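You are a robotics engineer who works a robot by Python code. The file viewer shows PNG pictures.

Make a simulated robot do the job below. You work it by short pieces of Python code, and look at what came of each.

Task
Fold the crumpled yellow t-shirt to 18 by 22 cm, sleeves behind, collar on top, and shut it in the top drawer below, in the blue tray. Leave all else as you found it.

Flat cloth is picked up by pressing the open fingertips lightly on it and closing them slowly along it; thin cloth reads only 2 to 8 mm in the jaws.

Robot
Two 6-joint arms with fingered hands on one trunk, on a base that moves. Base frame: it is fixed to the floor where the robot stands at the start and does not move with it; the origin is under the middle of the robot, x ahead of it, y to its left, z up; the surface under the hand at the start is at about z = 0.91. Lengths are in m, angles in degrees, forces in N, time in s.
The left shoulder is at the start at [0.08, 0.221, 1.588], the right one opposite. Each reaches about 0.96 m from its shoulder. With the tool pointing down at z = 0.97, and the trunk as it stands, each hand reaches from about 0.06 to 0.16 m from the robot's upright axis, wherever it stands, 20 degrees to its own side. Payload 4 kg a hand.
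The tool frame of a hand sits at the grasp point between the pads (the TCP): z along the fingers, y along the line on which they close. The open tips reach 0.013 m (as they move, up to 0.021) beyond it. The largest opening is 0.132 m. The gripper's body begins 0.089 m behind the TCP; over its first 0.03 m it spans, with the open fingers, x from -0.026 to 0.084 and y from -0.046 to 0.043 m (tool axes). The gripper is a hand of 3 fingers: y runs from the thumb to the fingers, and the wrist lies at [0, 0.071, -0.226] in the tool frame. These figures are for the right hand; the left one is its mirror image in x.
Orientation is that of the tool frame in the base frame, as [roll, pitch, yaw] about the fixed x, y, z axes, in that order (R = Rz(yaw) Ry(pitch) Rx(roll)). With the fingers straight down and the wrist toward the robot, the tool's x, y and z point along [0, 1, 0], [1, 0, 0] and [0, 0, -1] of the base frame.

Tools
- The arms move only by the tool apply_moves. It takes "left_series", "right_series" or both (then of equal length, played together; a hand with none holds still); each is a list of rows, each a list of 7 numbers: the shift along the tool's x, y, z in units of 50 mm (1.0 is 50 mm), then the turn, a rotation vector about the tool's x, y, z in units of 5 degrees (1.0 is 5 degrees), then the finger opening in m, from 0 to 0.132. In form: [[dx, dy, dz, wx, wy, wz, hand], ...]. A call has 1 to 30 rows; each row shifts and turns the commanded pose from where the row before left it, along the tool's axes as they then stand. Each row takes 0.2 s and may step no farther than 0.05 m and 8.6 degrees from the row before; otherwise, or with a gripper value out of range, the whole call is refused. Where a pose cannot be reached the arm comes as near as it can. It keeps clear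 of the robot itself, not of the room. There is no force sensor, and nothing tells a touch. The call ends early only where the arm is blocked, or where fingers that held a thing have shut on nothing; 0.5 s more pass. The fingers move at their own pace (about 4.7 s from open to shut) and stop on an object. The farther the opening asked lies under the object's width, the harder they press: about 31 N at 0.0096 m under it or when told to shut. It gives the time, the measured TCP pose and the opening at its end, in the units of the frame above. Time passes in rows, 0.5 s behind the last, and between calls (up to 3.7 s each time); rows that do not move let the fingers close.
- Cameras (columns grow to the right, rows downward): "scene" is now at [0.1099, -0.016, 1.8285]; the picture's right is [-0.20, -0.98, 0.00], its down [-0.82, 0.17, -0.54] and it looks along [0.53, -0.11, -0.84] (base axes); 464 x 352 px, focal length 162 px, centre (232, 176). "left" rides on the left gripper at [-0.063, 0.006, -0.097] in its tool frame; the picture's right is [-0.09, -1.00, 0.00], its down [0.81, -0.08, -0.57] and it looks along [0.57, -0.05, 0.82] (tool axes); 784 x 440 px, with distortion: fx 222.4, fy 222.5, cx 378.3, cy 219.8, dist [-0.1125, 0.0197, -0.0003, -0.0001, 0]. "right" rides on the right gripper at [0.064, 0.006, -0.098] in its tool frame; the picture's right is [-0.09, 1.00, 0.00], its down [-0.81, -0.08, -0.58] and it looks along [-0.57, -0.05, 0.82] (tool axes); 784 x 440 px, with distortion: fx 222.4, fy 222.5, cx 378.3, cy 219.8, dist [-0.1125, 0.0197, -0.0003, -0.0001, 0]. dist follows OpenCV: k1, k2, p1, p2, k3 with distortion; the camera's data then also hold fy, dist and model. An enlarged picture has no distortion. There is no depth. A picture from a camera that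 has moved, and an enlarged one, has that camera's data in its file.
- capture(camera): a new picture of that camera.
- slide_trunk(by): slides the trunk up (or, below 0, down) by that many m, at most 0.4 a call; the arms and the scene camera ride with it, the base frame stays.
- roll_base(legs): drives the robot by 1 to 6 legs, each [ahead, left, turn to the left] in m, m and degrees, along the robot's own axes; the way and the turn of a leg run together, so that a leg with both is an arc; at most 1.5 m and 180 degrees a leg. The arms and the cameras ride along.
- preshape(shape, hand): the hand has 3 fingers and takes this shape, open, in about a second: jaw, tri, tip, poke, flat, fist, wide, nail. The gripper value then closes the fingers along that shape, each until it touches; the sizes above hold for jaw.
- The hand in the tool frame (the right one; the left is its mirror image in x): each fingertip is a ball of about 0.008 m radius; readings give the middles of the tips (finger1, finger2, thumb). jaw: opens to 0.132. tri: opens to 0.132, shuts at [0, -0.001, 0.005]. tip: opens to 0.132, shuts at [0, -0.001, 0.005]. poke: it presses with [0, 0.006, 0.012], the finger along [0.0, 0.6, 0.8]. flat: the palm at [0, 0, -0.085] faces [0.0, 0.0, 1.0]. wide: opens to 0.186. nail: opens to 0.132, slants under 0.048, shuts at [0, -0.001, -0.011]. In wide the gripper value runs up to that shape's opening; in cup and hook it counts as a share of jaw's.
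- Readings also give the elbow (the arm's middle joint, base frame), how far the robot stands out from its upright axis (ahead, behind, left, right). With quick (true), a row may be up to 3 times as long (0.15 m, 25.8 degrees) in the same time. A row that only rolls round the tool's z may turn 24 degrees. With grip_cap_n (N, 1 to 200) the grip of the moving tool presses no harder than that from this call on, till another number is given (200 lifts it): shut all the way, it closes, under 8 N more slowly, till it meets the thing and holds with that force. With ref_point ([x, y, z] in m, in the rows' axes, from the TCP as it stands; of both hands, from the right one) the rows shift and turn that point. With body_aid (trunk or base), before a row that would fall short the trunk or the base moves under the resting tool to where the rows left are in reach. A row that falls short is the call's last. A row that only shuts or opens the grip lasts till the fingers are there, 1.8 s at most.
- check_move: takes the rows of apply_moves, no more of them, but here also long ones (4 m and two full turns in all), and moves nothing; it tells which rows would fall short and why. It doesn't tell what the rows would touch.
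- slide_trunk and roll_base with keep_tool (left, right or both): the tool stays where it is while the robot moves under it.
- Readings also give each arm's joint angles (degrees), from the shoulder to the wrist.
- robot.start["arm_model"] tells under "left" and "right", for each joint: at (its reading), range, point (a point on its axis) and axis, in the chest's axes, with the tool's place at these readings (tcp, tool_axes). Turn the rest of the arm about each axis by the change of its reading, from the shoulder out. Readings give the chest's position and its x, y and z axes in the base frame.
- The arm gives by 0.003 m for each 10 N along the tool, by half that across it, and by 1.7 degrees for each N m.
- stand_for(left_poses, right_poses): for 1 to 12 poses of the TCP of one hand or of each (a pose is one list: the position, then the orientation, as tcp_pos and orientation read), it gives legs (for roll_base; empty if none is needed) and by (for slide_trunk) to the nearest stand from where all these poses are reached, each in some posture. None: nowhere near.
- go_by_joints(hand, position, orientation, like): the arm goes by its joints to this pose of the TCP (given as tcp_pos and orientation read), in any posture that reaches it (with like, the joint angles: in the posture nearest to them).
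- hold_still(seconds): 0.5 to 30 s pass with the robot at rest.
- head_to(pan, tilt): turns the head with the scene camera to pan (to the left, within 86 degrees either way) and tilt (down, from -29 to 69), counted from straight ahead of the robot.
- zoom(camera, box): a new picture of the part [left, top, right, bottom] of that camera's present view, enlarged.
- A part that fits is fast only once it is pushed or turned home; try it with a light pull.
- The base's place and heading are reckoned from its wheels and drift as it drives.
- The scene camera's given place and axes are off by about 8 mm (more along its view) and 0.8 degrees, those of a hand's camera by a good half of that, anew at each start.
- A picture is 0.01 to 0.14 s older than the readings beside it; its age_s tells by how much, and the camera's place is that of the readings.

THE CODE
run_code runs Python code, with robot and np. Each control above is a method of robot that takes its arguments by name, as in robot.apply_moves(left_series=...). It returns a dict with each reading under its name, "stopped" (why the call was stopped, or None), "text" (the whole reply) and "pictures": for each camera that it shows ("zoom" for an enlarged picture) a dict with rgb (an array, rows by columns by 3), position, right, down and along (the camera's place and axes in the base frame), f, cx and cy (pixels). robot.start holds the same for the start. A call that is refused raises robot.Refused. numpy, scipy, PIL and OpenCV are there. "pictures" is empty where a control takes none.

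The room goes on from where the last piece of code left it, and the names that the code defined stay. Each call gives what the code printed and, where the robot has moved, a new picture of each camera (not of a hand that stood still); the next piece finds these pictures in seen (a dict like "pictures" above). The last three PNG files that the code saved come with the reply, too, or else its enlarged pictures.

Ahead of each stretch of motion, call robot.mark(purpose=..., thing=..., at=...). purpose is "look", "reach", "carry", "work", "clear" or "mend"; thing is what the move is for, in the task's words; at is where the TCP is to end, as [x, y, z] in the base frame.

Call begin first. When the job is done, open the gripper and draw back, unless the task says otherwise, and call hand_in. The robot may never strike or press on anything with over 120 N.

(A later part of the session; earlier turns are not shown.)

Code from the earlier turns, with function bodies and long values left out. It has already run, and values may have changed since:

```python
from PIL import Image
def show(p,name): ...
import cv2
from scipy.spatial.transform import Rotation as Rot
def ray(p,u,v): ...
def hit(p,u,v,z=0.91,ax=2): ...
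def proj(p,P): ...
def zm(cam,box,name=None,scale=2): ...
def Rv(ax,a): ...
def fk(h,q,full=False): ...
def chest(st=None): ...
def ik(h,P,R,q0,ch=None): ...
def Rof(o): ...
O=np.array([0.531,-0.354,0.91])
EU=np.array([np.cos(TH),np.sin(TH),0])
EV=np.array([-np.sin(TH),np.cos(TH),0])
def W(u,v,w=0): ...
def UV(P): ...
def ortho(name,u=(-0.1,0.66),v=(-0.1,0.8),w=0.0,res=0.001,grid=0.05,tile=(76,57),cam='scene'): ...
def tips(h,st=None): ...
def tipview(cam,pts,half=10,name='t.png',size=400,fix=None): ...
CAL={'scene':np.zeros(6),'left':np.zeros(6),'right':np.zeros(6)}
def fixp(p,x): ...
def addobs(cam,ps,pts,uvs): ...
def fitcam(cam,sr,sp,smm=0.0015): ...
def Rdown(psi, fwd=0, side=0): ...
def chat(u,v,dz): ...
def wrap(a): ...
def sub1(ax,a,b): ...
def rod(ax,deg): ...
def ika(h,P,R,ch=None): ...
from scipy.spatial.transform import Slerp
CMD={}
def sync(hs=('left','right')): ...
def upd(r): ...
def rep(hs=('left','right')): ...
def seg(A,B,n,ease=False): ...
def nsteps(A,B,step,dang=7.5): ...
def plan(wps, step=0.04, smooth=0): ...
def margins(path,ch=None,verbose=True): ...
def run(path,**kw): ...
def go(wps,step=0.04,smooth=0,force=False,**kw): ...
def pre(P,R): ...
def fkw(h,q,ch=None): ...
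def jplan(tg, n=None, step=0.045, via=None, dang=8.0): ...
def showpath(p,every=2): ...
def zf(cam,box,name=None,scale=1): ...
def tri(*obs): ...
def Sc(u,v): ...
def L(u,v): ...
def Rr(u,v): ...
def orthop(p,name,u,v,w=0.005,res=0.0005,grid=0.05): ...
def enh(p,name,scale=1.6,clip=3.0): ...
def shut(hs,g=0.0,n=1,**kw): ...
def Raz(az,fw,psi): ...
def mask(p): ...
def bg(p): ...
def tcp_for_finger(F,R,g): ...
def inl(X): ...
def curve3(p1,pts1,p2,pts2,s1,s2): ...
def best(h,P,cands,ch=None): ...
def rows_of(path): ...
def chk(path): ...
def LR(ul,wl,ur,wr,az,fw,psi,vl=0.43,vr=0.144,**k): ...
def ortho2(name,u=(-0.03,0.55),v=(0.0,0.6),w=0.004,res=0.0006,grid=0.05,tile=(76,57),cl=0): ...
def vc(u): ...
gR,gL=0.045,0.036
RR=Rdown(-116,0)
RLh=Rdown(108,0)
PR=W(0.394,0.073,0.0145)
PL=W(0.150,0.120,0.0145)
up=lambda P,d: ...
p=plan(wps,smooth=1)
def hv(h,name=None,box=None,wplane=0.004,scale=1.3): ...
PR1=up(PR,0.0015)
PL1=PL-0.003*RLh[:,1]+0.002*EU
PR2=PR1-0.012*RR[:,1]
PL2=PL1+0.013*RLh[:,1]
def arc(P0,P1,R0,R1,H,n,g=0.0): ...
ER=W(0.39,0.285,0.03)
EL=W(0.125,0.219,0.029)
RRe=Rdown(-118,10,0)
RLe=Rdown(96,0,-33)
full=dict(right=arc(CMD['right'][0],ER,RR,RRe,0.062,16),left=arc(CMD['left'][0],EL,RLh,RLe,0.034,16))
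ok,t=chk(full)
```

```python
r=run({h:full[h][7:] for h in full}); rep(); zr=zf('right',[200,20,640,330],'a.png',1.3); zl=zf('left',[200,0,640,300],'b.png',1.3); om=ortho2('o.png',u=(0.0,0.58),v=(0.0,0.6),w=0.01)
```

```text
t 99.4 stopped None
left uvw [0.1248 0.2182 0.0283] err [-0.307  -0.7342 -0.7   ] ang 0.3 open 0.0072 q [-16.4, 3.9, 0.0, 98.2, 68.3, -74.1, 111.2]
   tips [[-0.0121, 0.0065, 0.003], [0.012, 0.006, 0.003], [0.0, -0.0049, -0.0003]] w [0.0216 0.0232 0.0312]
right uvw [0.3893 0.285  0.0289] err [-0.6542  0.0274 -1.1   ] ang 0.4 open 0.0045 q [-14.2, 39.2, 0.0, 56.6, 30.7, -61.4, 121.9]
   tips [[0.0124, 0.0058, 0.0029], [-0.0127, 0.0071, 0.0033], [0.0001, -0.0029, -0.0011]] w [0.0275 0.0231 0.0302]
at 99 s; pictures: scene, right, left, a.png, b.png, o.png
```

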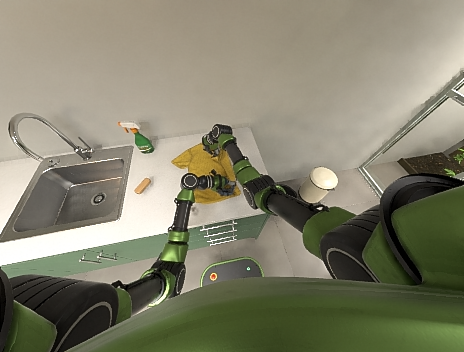

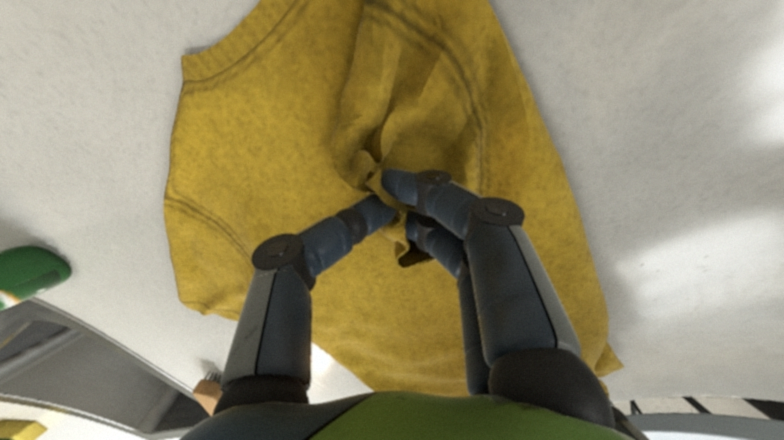

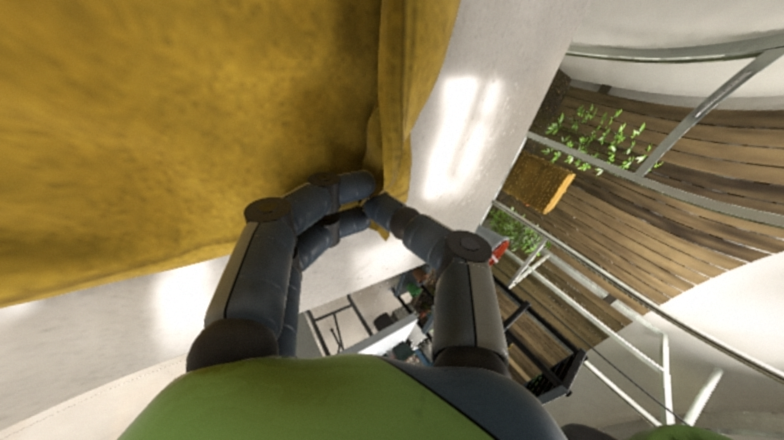

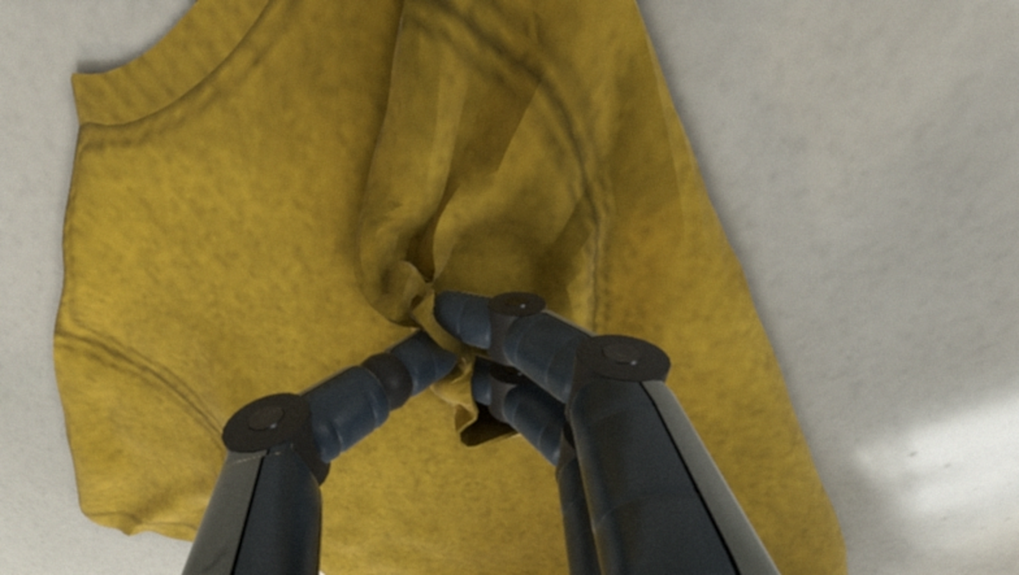

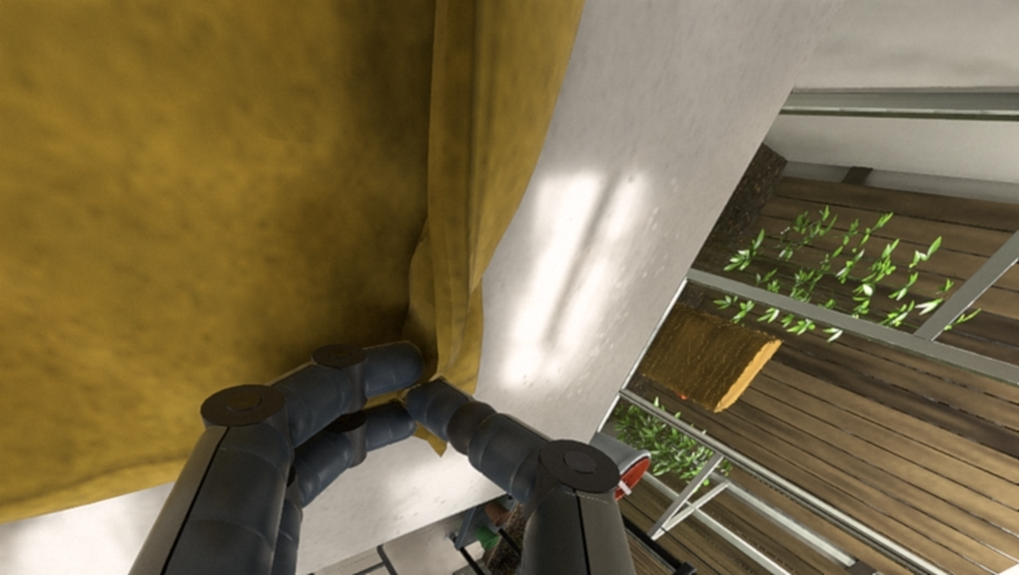

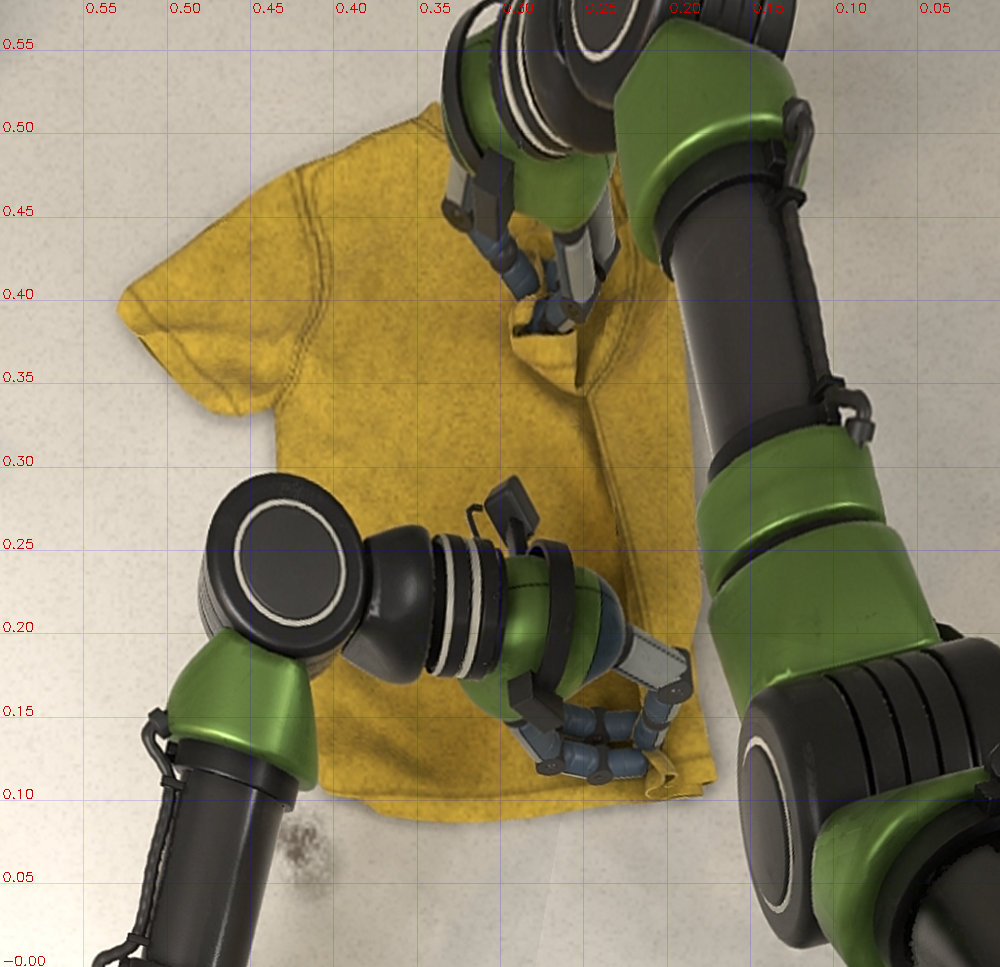

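```python
fr=fixp(robot.capture(camera='right')['pictures']['right'],CAL['right'])
for uv in [(492,0),(520,65),(560,160),(600,285),(608,340),(183,55),(165,200)]:
    X=UV(hit(fr,*uv,0.918)); print(uv,X,'off centre %.3f'%(vc(X[0])-X[1]))
r=go([dict(right=(W(0.392,0.299,0.027),None,0),left=(W(0.122,0.243,0.028),Rdown(95,0,-38),0),step=0.007)])
zl=zf('left',[200,0,640,300],'b.png',1.3); om=ortho2('o.png',u=(0.0,0.58),v=(0.0,0.6),w=0.01)
```

```text
(492, 0) [0.4452 0.191  0.008 ] off centre 0.096
(520, 65) [0.413 0.19  0.008] off centre 0.095
(560, 160) [0.3552 0.1856 0.008 ] off centre 0.096
(600, 285) [0.239  0.1771 0.008 ] off centre 0.097
(608, 340) [0.1574 0.1769 0.008 ] off centre 0.093
(183, 55) [0.5216 0.3397 0.008 ] off centre -0.048
(165, 200) [0.4741 0.436  0.008 ] off centre -0.147
left 4 margins 40 39 38 37 | max dq 2 end q [-11.   3.   0.  96.  75. -78. 106.]
right 4 margins 50 50 50 50 | max dq 1 end q [-15.  41.   0.  52.  31. -59. 122.]
t 100.7 stopped None
left uvw [0.122  0.2423 0.0277] err [-0.0321 -0.7163 -0.3   ] ang 0.2 open 0.0072 q [-11.3, 2.4, 0.0, 97.1, 75.4, -77.8, 105.6]
   tips [[-0.0121, 0.0065, 0.003], [0.012, 0.006, 0.003], [0.0, -0.0049, -0.0003]] w [0.0207 0.0223 0.0309]
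right uvw [0.3915 0.2986 0.0258] err [-0.5066 -0.3869 -1.2   ] ang 0.5 open 0.0045 q [-15.4, 40.5, 0.0, 53.8, 30.4, -59.5, 122.2]
   tips [[0.0124, 0.0058, 0.0029], [-0.0127, 0.0071, 0.0033], [0.0001, -0.0029, -0.0011]] w [0.0244 0.0201 0.0271]
at 101 s; pictures: scene, right, left, b.png, o.png
```

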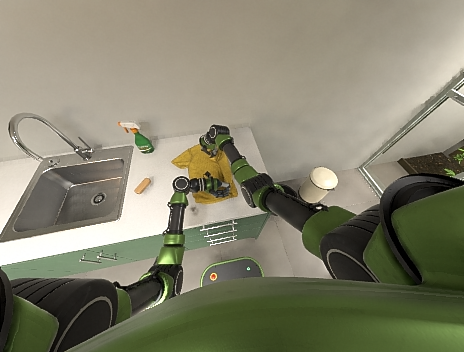

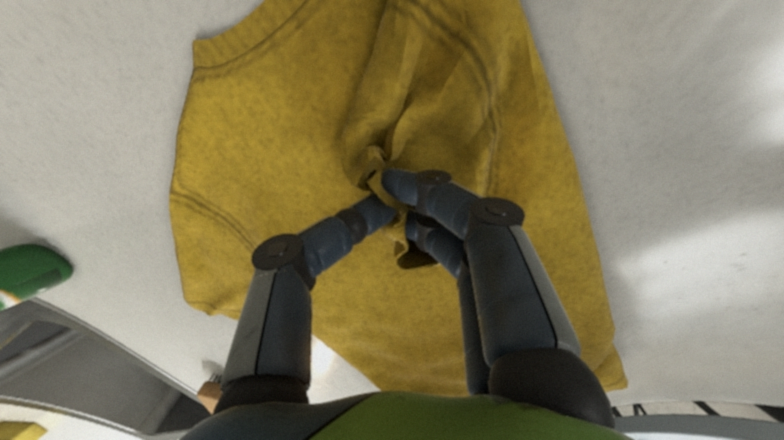

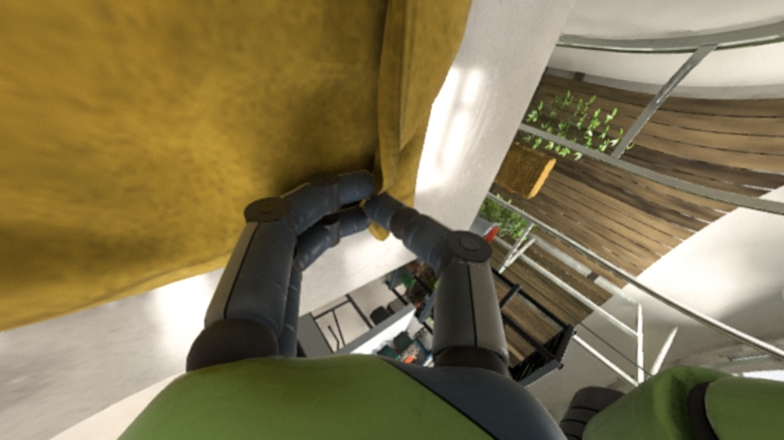

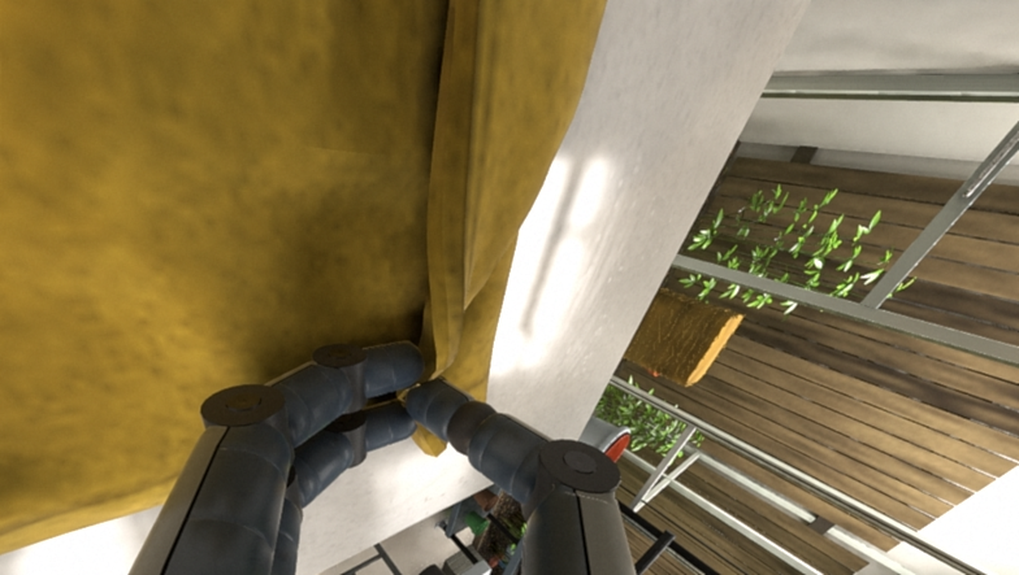

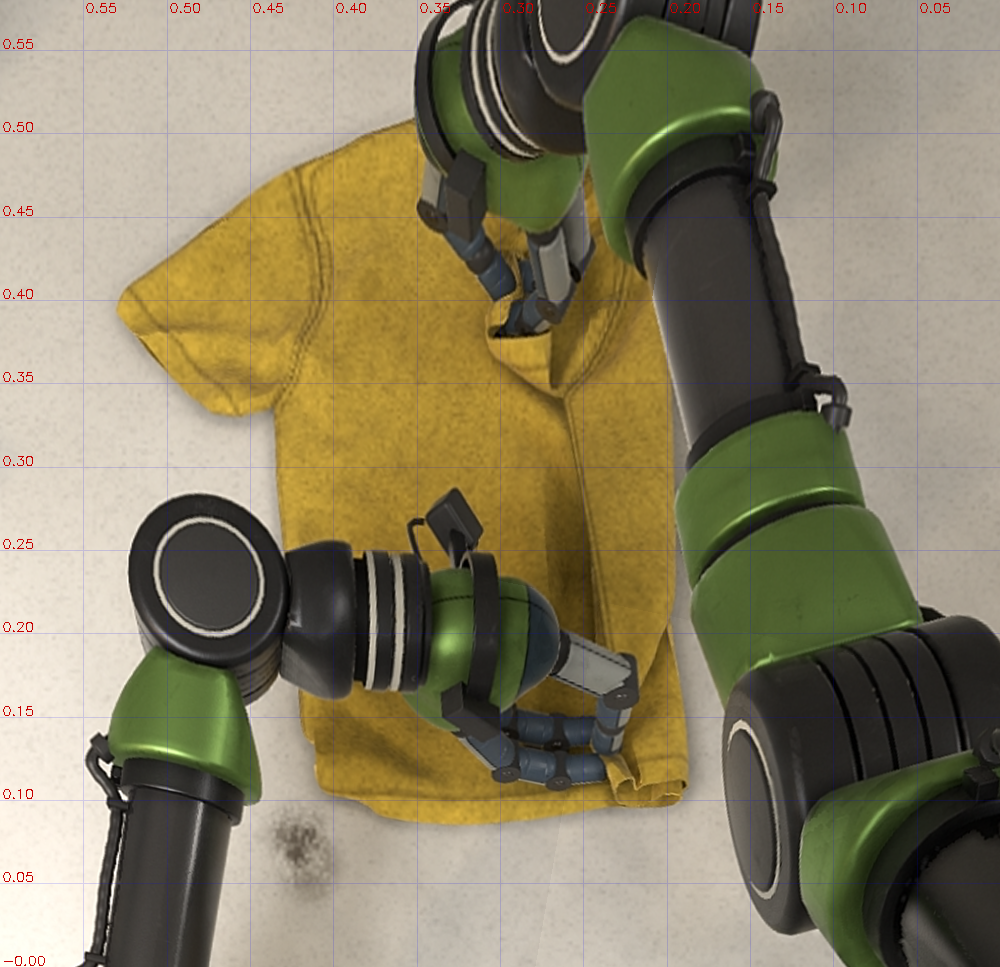

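```python
robot.mark(purpose='clear',thing='yellow t-shirt',at=[float(x) for x in W(0.385,0.32,0.09)])
(Pr,Rr_),(Pl,Rl_)=CMD['right'],CMD['left']
Pr1=Pr-0.007*Rr_[:,1]; Pl1=Pl+0.004*Rl_[:,1]+[0,0,0.001]
r=go([dict(right=(Pr1,None,0.022),left=(Pl1,None,0.022),n=4),dict(right=(Pr1+[0,0,0.035]+0.006*EV,None,0.028),left=(Pl1+[0,0,0.022]+0.028*EV,None,0.028),step=0.012),dict(right=(W(0.34,0.30,0.10),None,0.036),left=(W(0.16,0.38,0.09),Rdown(100,3,-15),0.04),step=0.035)],smooth=1)
om=ortho2('o.png',u=(0.0,0.58),v=(0.0,0.6),w=0.01)
```

```text
left 11 margins 37 37 37 36 35 34 31 29 25 21 17 | max dq 6 end q [ -1.   9.   0. 110.  54. -98. 120.]
right 11 margins 50 49 49 49 49 48 46 44 42 41 39 | max dq 6 end q [-17.  33.   0.  78.  26. -74. 133.]
t 103.6 stopped None
left uvw [0.1597 0.3798 0.089 ] err [-0.3443 -0.1938 -1.    ] ang 0.2 open 0.0394 q [-1.3, 8.5, 0.0, 111.3, 54.4, -97.7, 120.2]
   tips [[-0.0121, 0.0283, 0.0054], [0.0118, 0.0283, 0.0046], [0.0006, -0.0293, 0.0042]] w [0.0764 0.0769 0.0927]
right uvw [0.3395 0.3    0.0995] err [-0.496   0.0831 -0.5   ] ang 0.4 open 0.0342 q [-16.9, 32.9, 0.0, 79.5, 25.9, -74.8, 132.8]
   tips [[0.0121, 0.0266, 0.0064], [-0.0127, 0.0262, 0.0055], [-0.0001, -0.0276, 0.0036]] w [0.0929 0.0901 0.0981]
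at 104 s; pictures: scene, right, left, o.png
```

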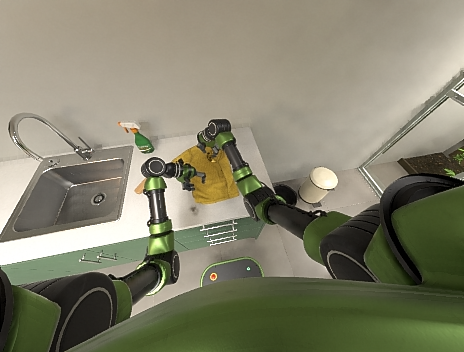

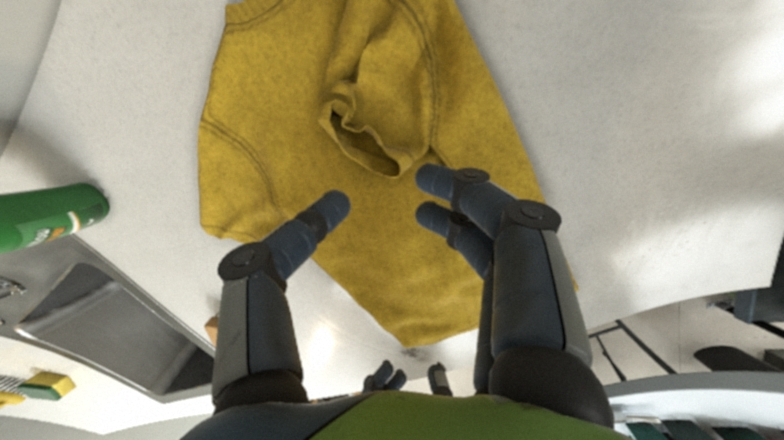

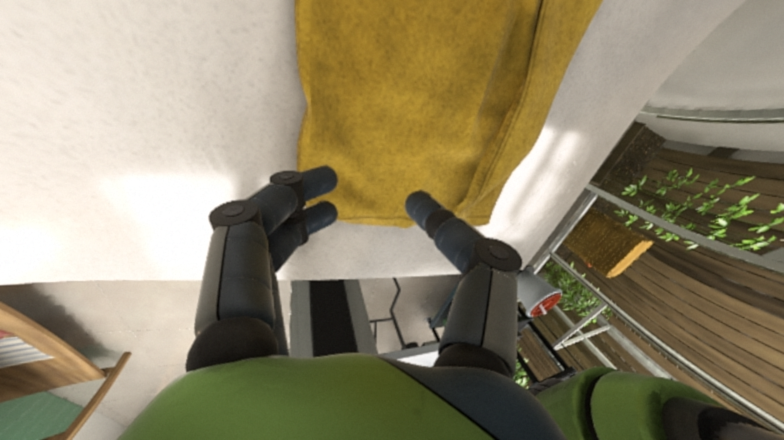

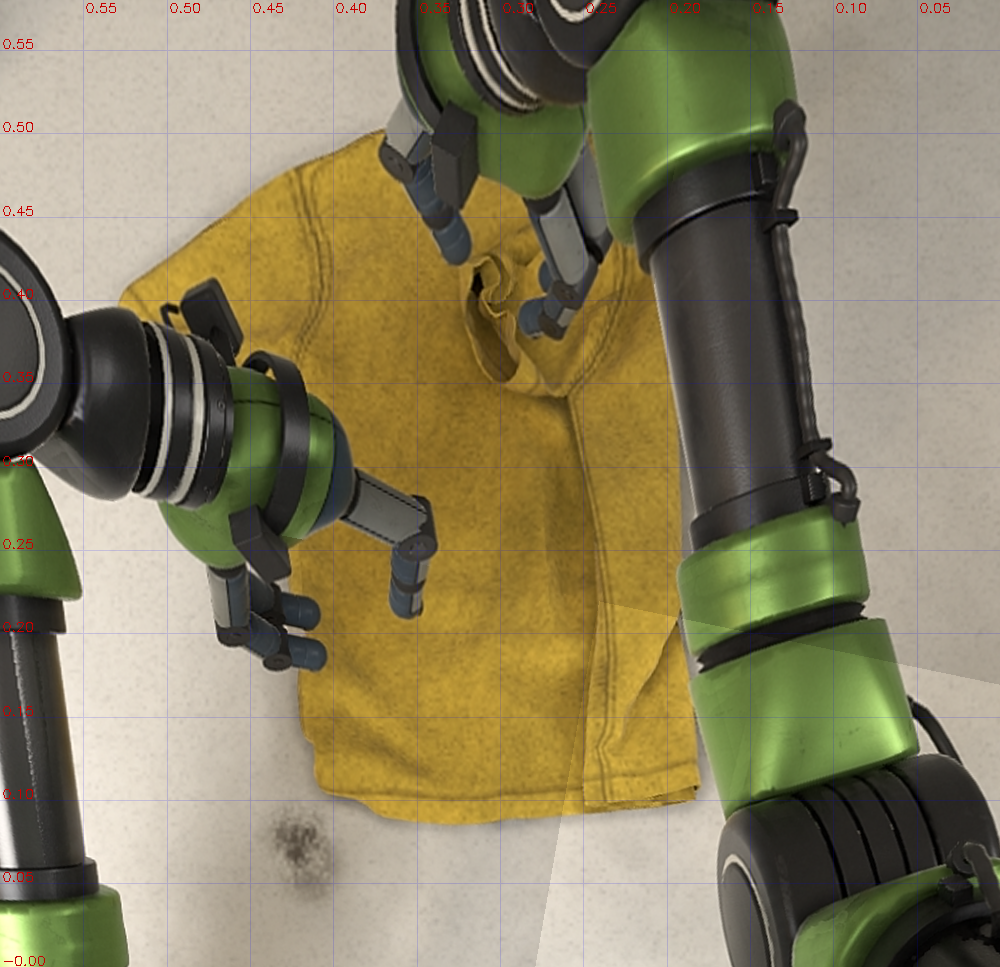

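```python
gS,gH=0.045,0.036
RS=Rdown(128,0); RH=Rdown(-88,0)
PS=W(0.381,0.513,0.0145); PH=W(0.136,0.417,0.0145)
wps=[dict(left=(W(0.24,0.49,0.085),Rdown(112,3,-5),gS),right=(W(0.23,0.30,0.10),Rdown(-105,6),gH)),dict(left=(up(PS,0.05),RS,gS),right=(up(PH,0.055),RH,gH)),dict(left=(up(PS,0.02),RS,gS),right=(up(PH,0.02),RH,gH),step=0.02)]
p=plan(wps,smooth=1); ok=margins(p); ok2,t=chk(p); print(ok2,t)
if ok and ok2:
    robot.mark(purpose='reach',thing='left sleeve and left hem corner of the yellow t-shirt',at=[float(x) for x in PS])
    r=run(p); rep(); zr=hv('right','a.png'); zl=hv('left','b.png'); om=ortho2('o.png',u=(0.0,0.58),v=(0.0,0.6),w=0.008)
```

```text
left 10 margins 17 16 16 17 20 25 30 35 38 40 | max dq 10 end q [  5.  40.   0.  56.  34. -75. 121.]
right 10 margins 37 33 29 26 24 24 23 23 25 28 | max dq 5 end q [-33.  20.   0.  90.  33. -87. 126.]
True every row is in reach
left fingertips at the last pose, as now bent (base frame): [[0.959, 0.145, 0.94], [0.938, 0.133, 0.94], [0.979, 0.091, 0.941]]
right fingertips at the last pose, as now bent (base frame): [[0.719, 0.019, 0.937], [0.695, 0.02, 0.939], [0.71, 0.073, 0.939]]
t 106.9 stopped None
left uvw [0.3811 0.5118 0.0351] err [-0.0359 -1.1644  0.6   ] ang 0.2 open 0.0438 q [4.9, 39.4, 0.0, 58.7, 33.6, -75.8, 121.4]
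   tips [[-0.0121, 0.0304, 0.0048], [0.0113, 0.0311, 0.0056], [-0.0006, -0.0313, 0.0042]] w [0.0303 0.0294 0.031 ]
right uvw [0.1345 0.4164 0.0338] err [-1.5433 -0.3998 -0.7   ] ang 0.2 open 0.0342 q [-33.5, 19.2, 0.0, 91.4, 33.4, -87.7, 126.9]
   tips [[0.0121, 0.0266, 0.0064], [-0.0127, 0.0262, 0.0055], [-0.0001, -0.0276, 0.0036]] w [0.0274 0.0284 0.0302]
at 107 s; pictures: scene, right, left, a.png, b.png, o.png
```

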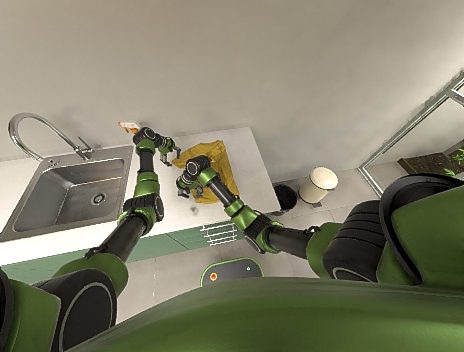

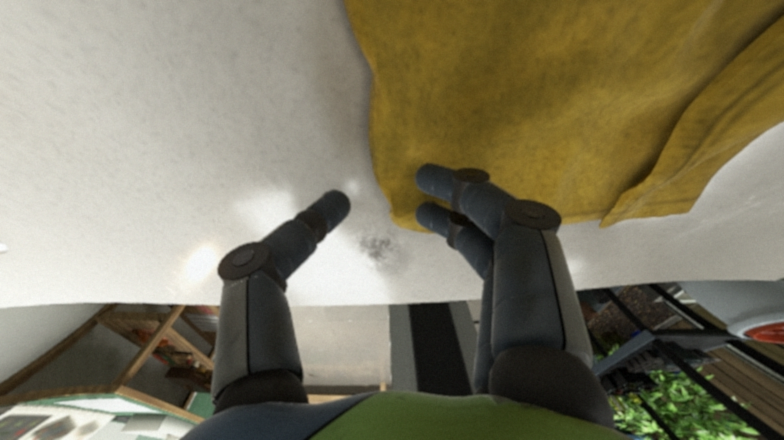

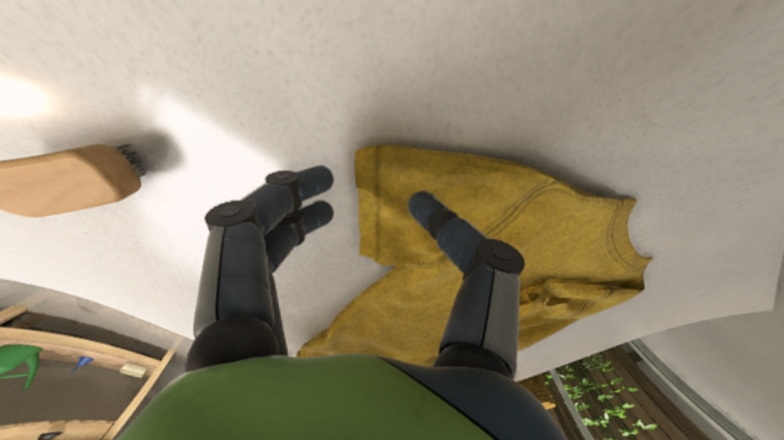

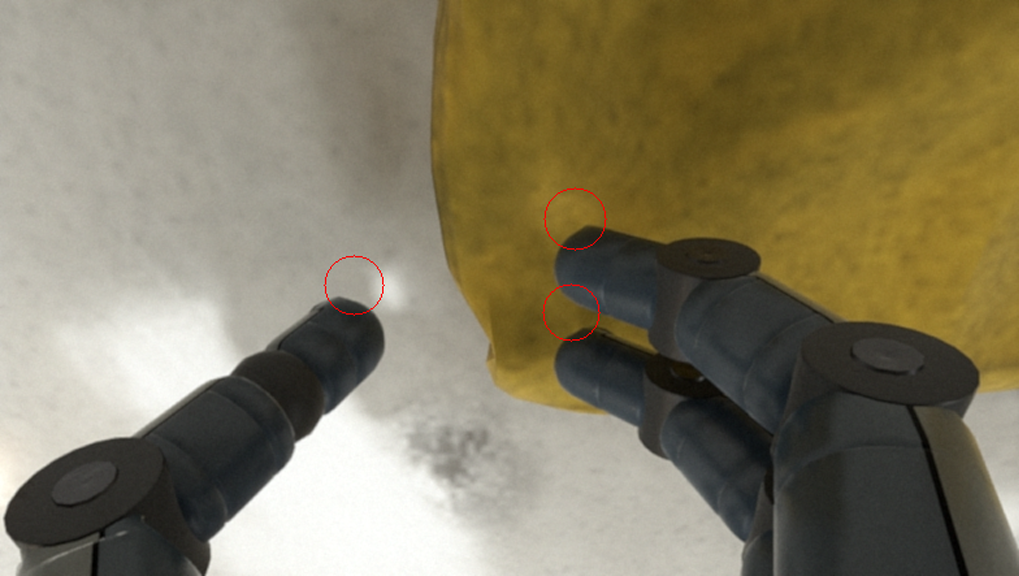

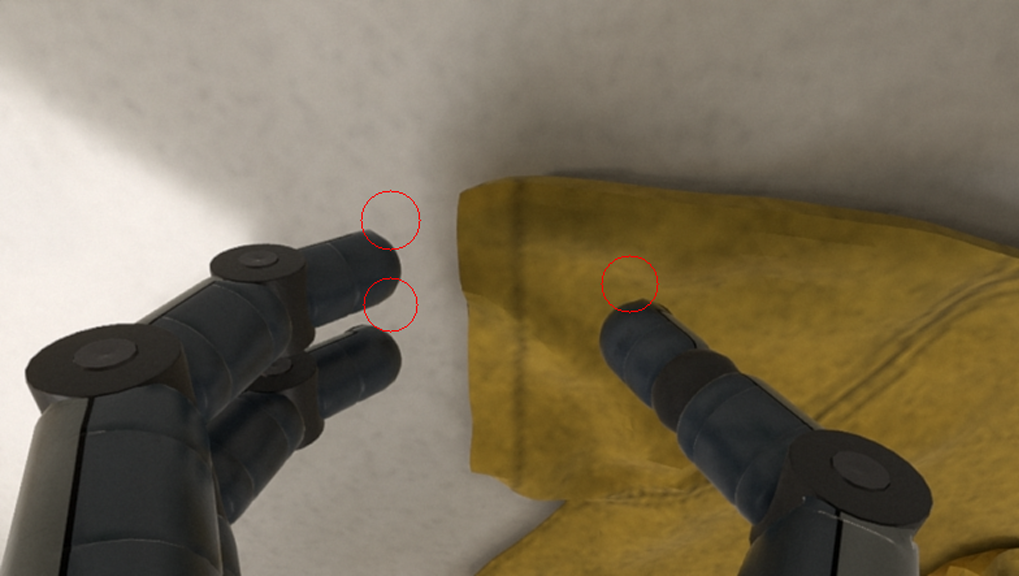

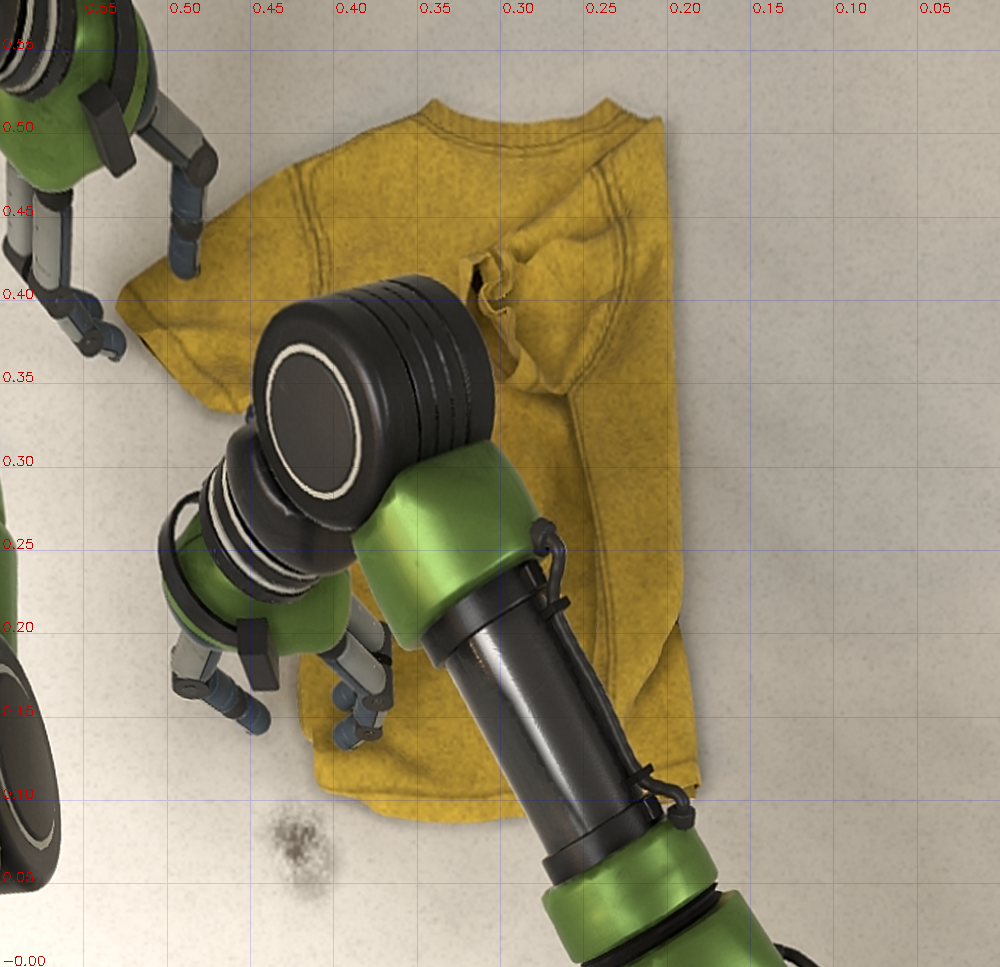

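```python
PS1=up(PS,0.0)+0.010*RS[:,1]; PH1=PH-0.002*RH[:,1]+0.001*EU
PS2=PS1-0.015*RS[:,1]; PH2=PH1+0.011*RH[:,1]
r=go([dict(left=(up(PS1,0.01),RS,gS),right=(up(PH1,0.01),RH,gH),step=0.015),dict(left=(PS1,RS,gS),right=(PH1,RH,gH),step=0.006),dict(left=(PS2,RS,0.008),right=(PH2,RH,0.006),n=8)])
r=shut(['left','right'],0.0,1)
zr=hv('right','a.png'); zl=hv('left','b.png')
```

```text
left 11 margins 40 41 41 42 42 42 42 43 43 43 43 | max dq 1 end q [  5.  41.   0.  52.  34. -72. 119.]
right 11 margins 29 30 30 30 30 30 30 30 30 30 30 | max dq 1 end q [-32.  19.   0.  89.  34. -85. 124.]
t 109.7 stopped None
left uvw [0.3846 0.5083 0.0148] err [ 0.4145 -0.8241  0.3   ] ang 0.1 open 0.0083 q [4.6, 40.2, 0.0, 54.0, 34.1, -72.4, 119.4]
   tips [[-0.012, 0.0069, 0.0032], [0.012, 0.009, 0.0039], [0.0, -0.0027, -0.0009]] w [0.0116 0.0109 0.0157]
right uvw [0.1359 0.4082 0.0144] err [-1.4101  0.3828 -0.1   ] ang 0.2 open 0.0088 q [-32.6, 18.1, 0.0, 89.8, 33.8, -85.8, 124.6]
   tips [[0.0122, 0.0091, 0.0034], [-0.0119, 0.0074, 0.0035], [0.0, -0.0044, -0.0005]] w [0.011  0.011  0.0149]
t 110.4 stopped None
left uvw [0.3846 0.5082 0.0148] err [ 0.4145 -0.9241  0.3   ] ang 0.1 open 0.0038 q [4.6, 40.2, 0.0, 54.0, 34.1, -72.3, 119.4]
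   tips [[-0.0116, 0.0051, 0.0026], [0.0122, 0.007, 0.0034], [-0.0001, -0.0021, 0.0001]] w [0.0122 0.0114 0.0147]
right uvw [0.1364 0.4072 0.0144] err [-1.0101 -0.7172 -0.1   ] ang 0.2 open 0.0067 q [-32.5, 18.1, 0.0, 89.8, 33.8, -85.9, 124.5]
   tips [[0.0123, 0.0082, 0.0033], [-0.0119, 0.0074, 0.0035], [-0.0002, -0.0027, -0.0001]] w [0.0111 0.011  0.0145]
at 110 s; pictures: scene, right, left, a.png, b.png
```

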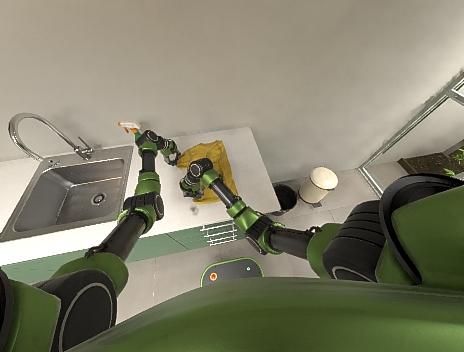

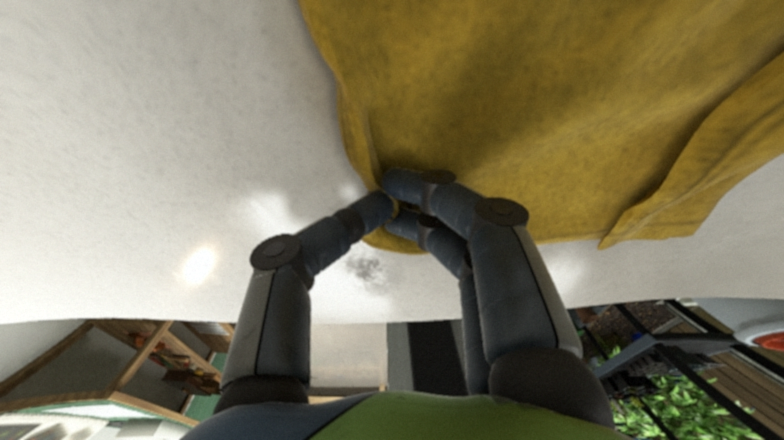

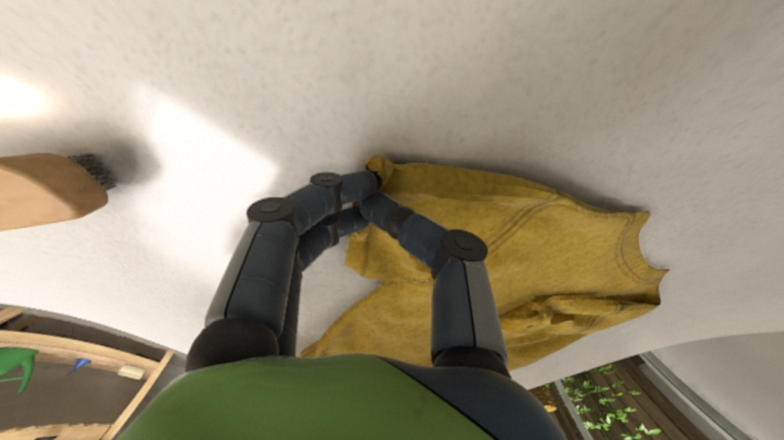

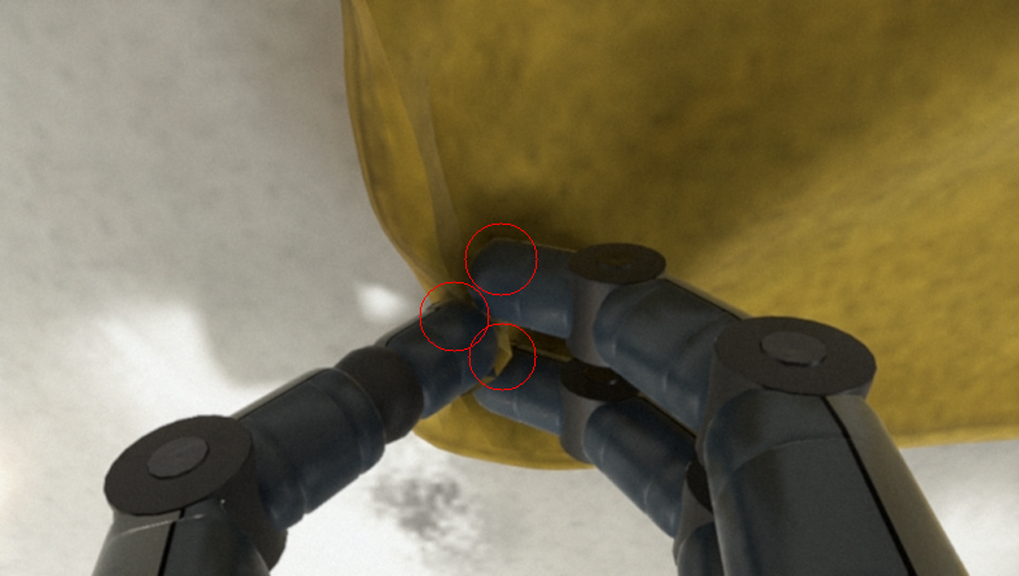

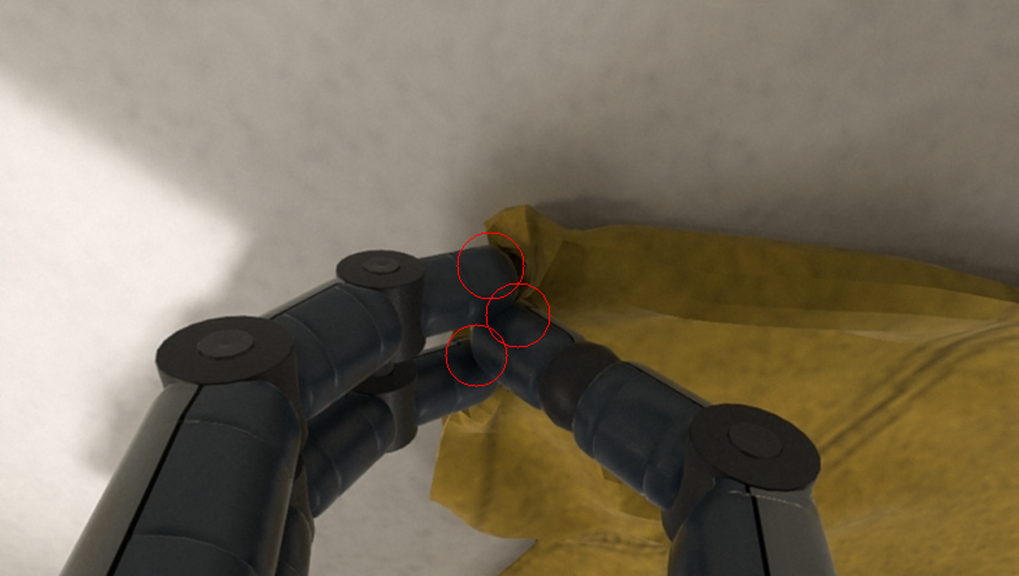

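```python
ES=W(0.398,0.254,0.04); EH=W(0.128,0.312,0.029)
RSe=Rdown(104,14,0); RHe=Rdown(-84,0,35)
full=dict(left=arc(CMD['left'][0],ES,RS,RSe,0.085,18),right=arc(CMD['right'][0],EH,RH,RHe,0.032,18))
margins(full); ok,t=chk(full); print(ok,t if not ok else '')
if ok:
    robot.mark(purpose='work',thing='left side and sleeve of the yellow t-shirt (fold in)',at=[float(x) for x in ES])
    r=run({h:full[h][:7] for h in full}); rep(); zr=hv('right','a.png'); zl=hv('left','b.png'); zs=zf('scene',[160,125,255,215],'c.png',2.3)
```

```text
left 18 margins 41 39 38 36 35 35 35 35 36 37 38 40 42 44 47 49 49 46 | max dq 3 end q [-18.  45.   0.  48.  34. -61. 109.]
right 18 margins 29 29 29 29 28 28 27 27 27 27 26 26 26 26 25 25 25 25 | max dq 2 end q [ -7.   5.   0.  95.  75. -90.  97.]
True 
t 112.8 stopped None
left uvw [0.3887 0.4198 0.104 ] err [-0.2774 -1.4726  0.855 ] ang 0.4 open 0.0037 q [-3.2, 40.0, 0.0, 68.6, 32.9, -80.9, 123.0]
   tips [[-0.0127, 0.0043, 0.0031], [0.0122, 0.007, 0.0034], [-0.0001, -0.0021, 0.0001]] w [0.1018 0.0993 0.104 ]
right uvw [0.1333 0.374  0.0492] err [-0.8721 -0.9104 -0.3577] ang 0.3 open 0.0066 q [-23.6, 12.3, 0.0, 99.9, 48.8, -87.8, 118.5]
   tips [[0.0123, 0.0082, 0.0033], [-0.0119, 0.0074, 0.0035], [-0.0002, -0.0027, -0.0001]] w [0.0443 0.0439 0.0499]
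at 113 s; pictures: scene, right, left, a.png, b.png, c.png
```

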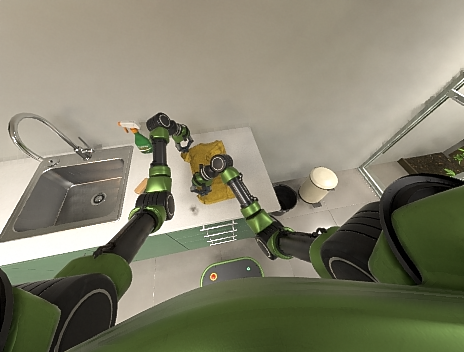

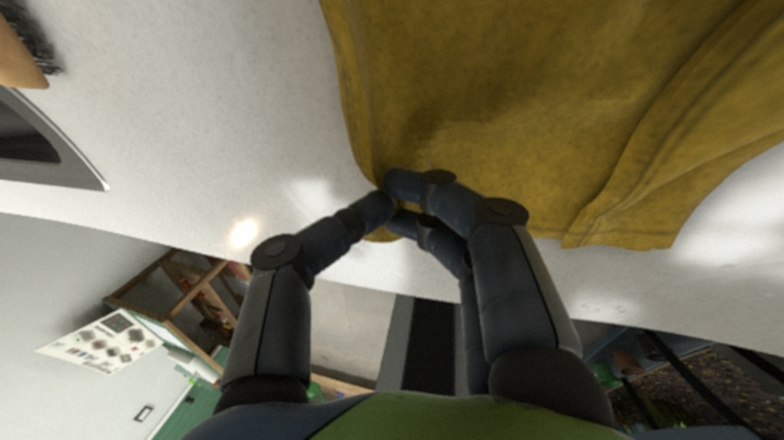

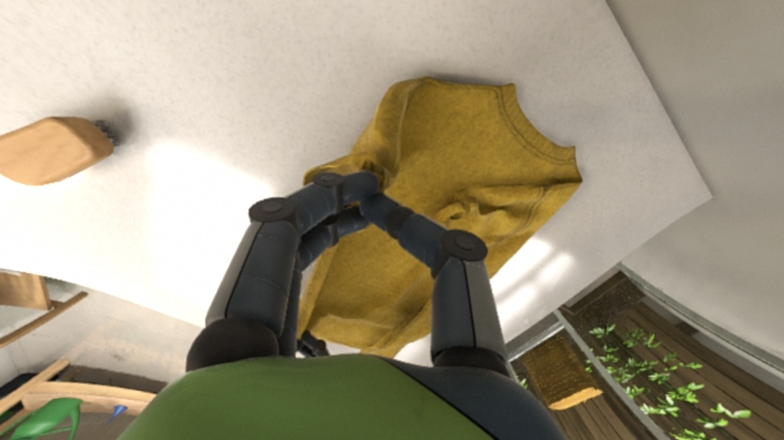

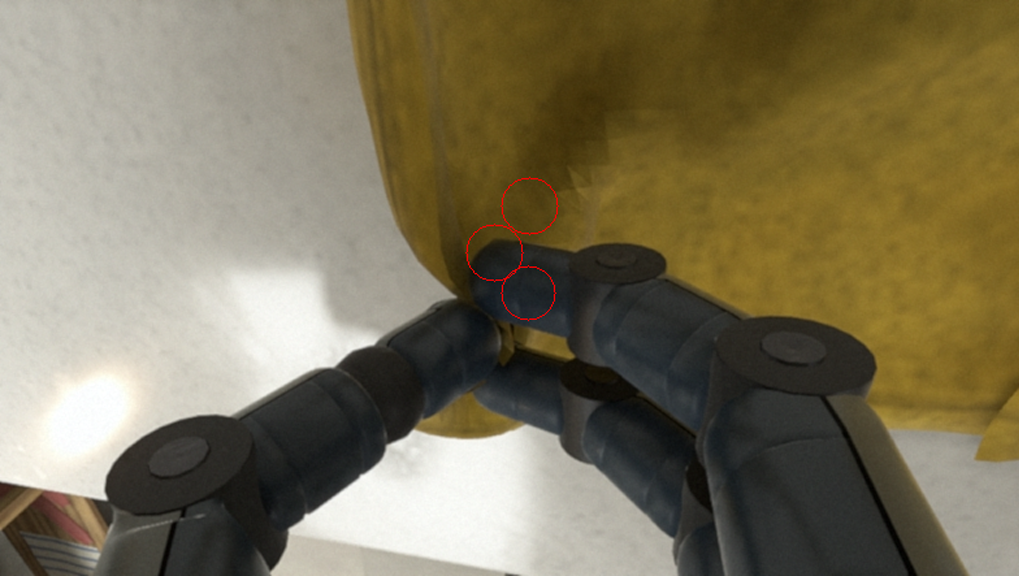

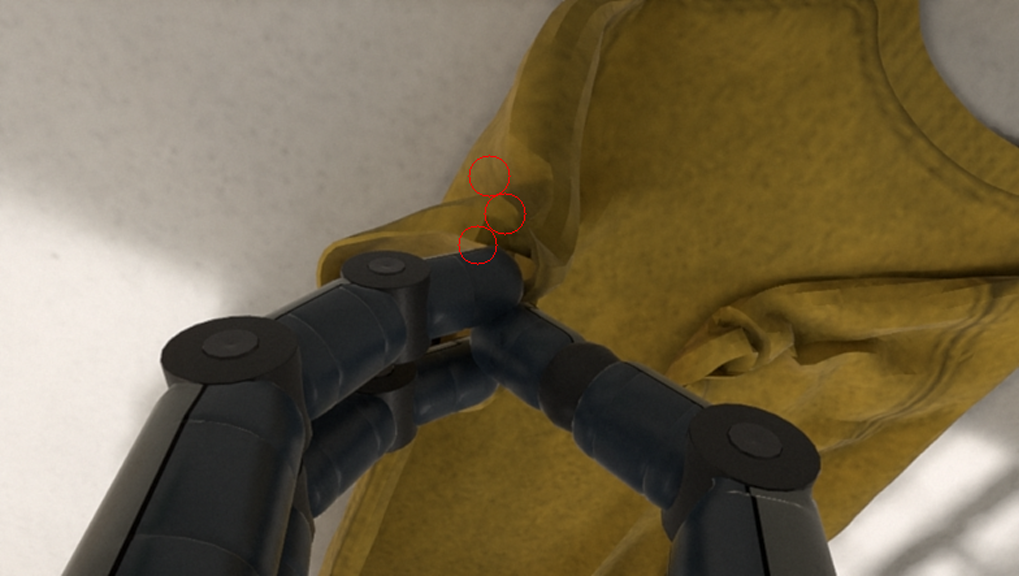

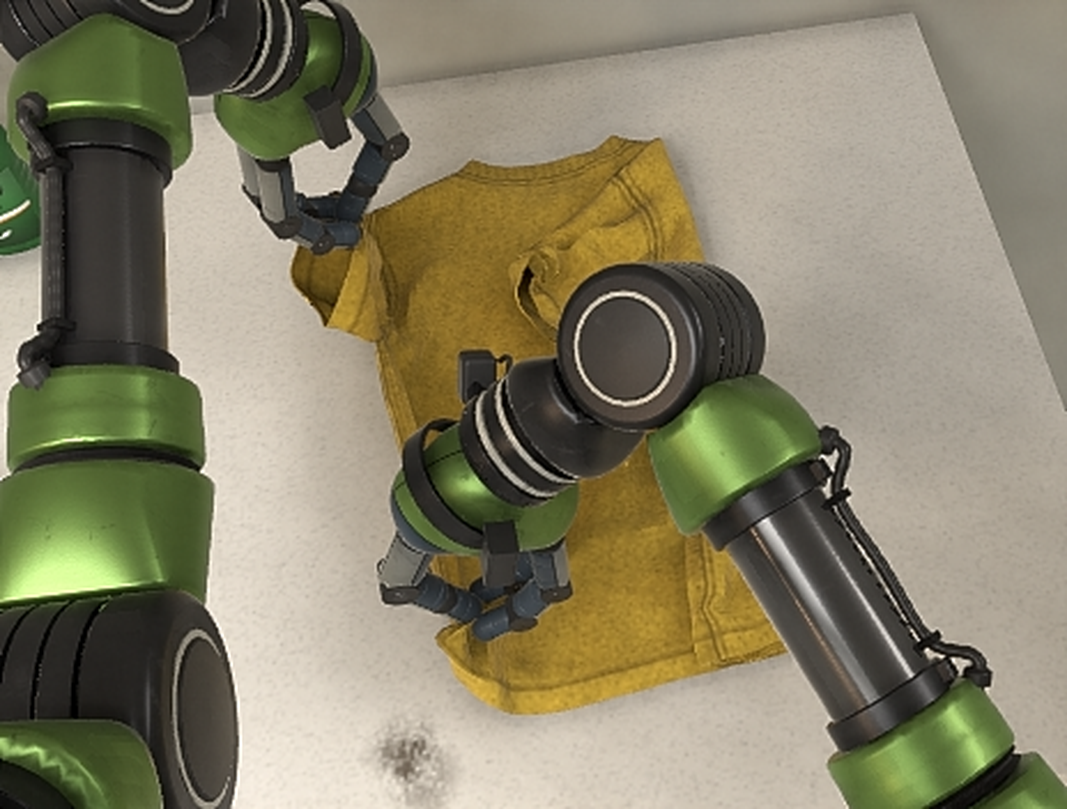

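```python
r=run({h:full[h][7:] for h in full}); rep(); zr=zf('right',[150,0,590,300],'a.png',1.3); zl=zf('left',[150,0,640,330],'b.png',1.3); om=ortho2('o.png',u=(0.0,0.58),v=(0.0,0.6),w=0.008)
```

```text
t 116.3 stopped None
left uvw [0.398  0.2527 0.0404] err [-0.1699 -1.3062  0.4   ] ang 0.4 open 0.0032 q [-17.7, 43.3, 0.0, 50.7, 33.7, -62.0, 109.6]
   tips [[-0.0127, 0.0043, 0.0031], [0.0124, 0.0062, 0.0034], [-0.0001, -0.0021, 0.0001]] w [0.0401 0.0338 0.0405]
right uvw [0.1276 0.3108 0.0284] err [-0.5117 -1.1112 -0.6   ] ang 0.1 open 0.0064 q [-7.1, 4.9, 0.0, 96.0, 74.6, -90.1, 97.5]
   tips [[0.0119, 0.0087, 0.0029], [-0.0119, 0.0074, 0.0035], [-0.0002, -0.0027, -0.0001]] w [0.0218 0.0206 0.03  ]
at 116 s; pictures: scene, right, left, a.png, b.png, o.png
```

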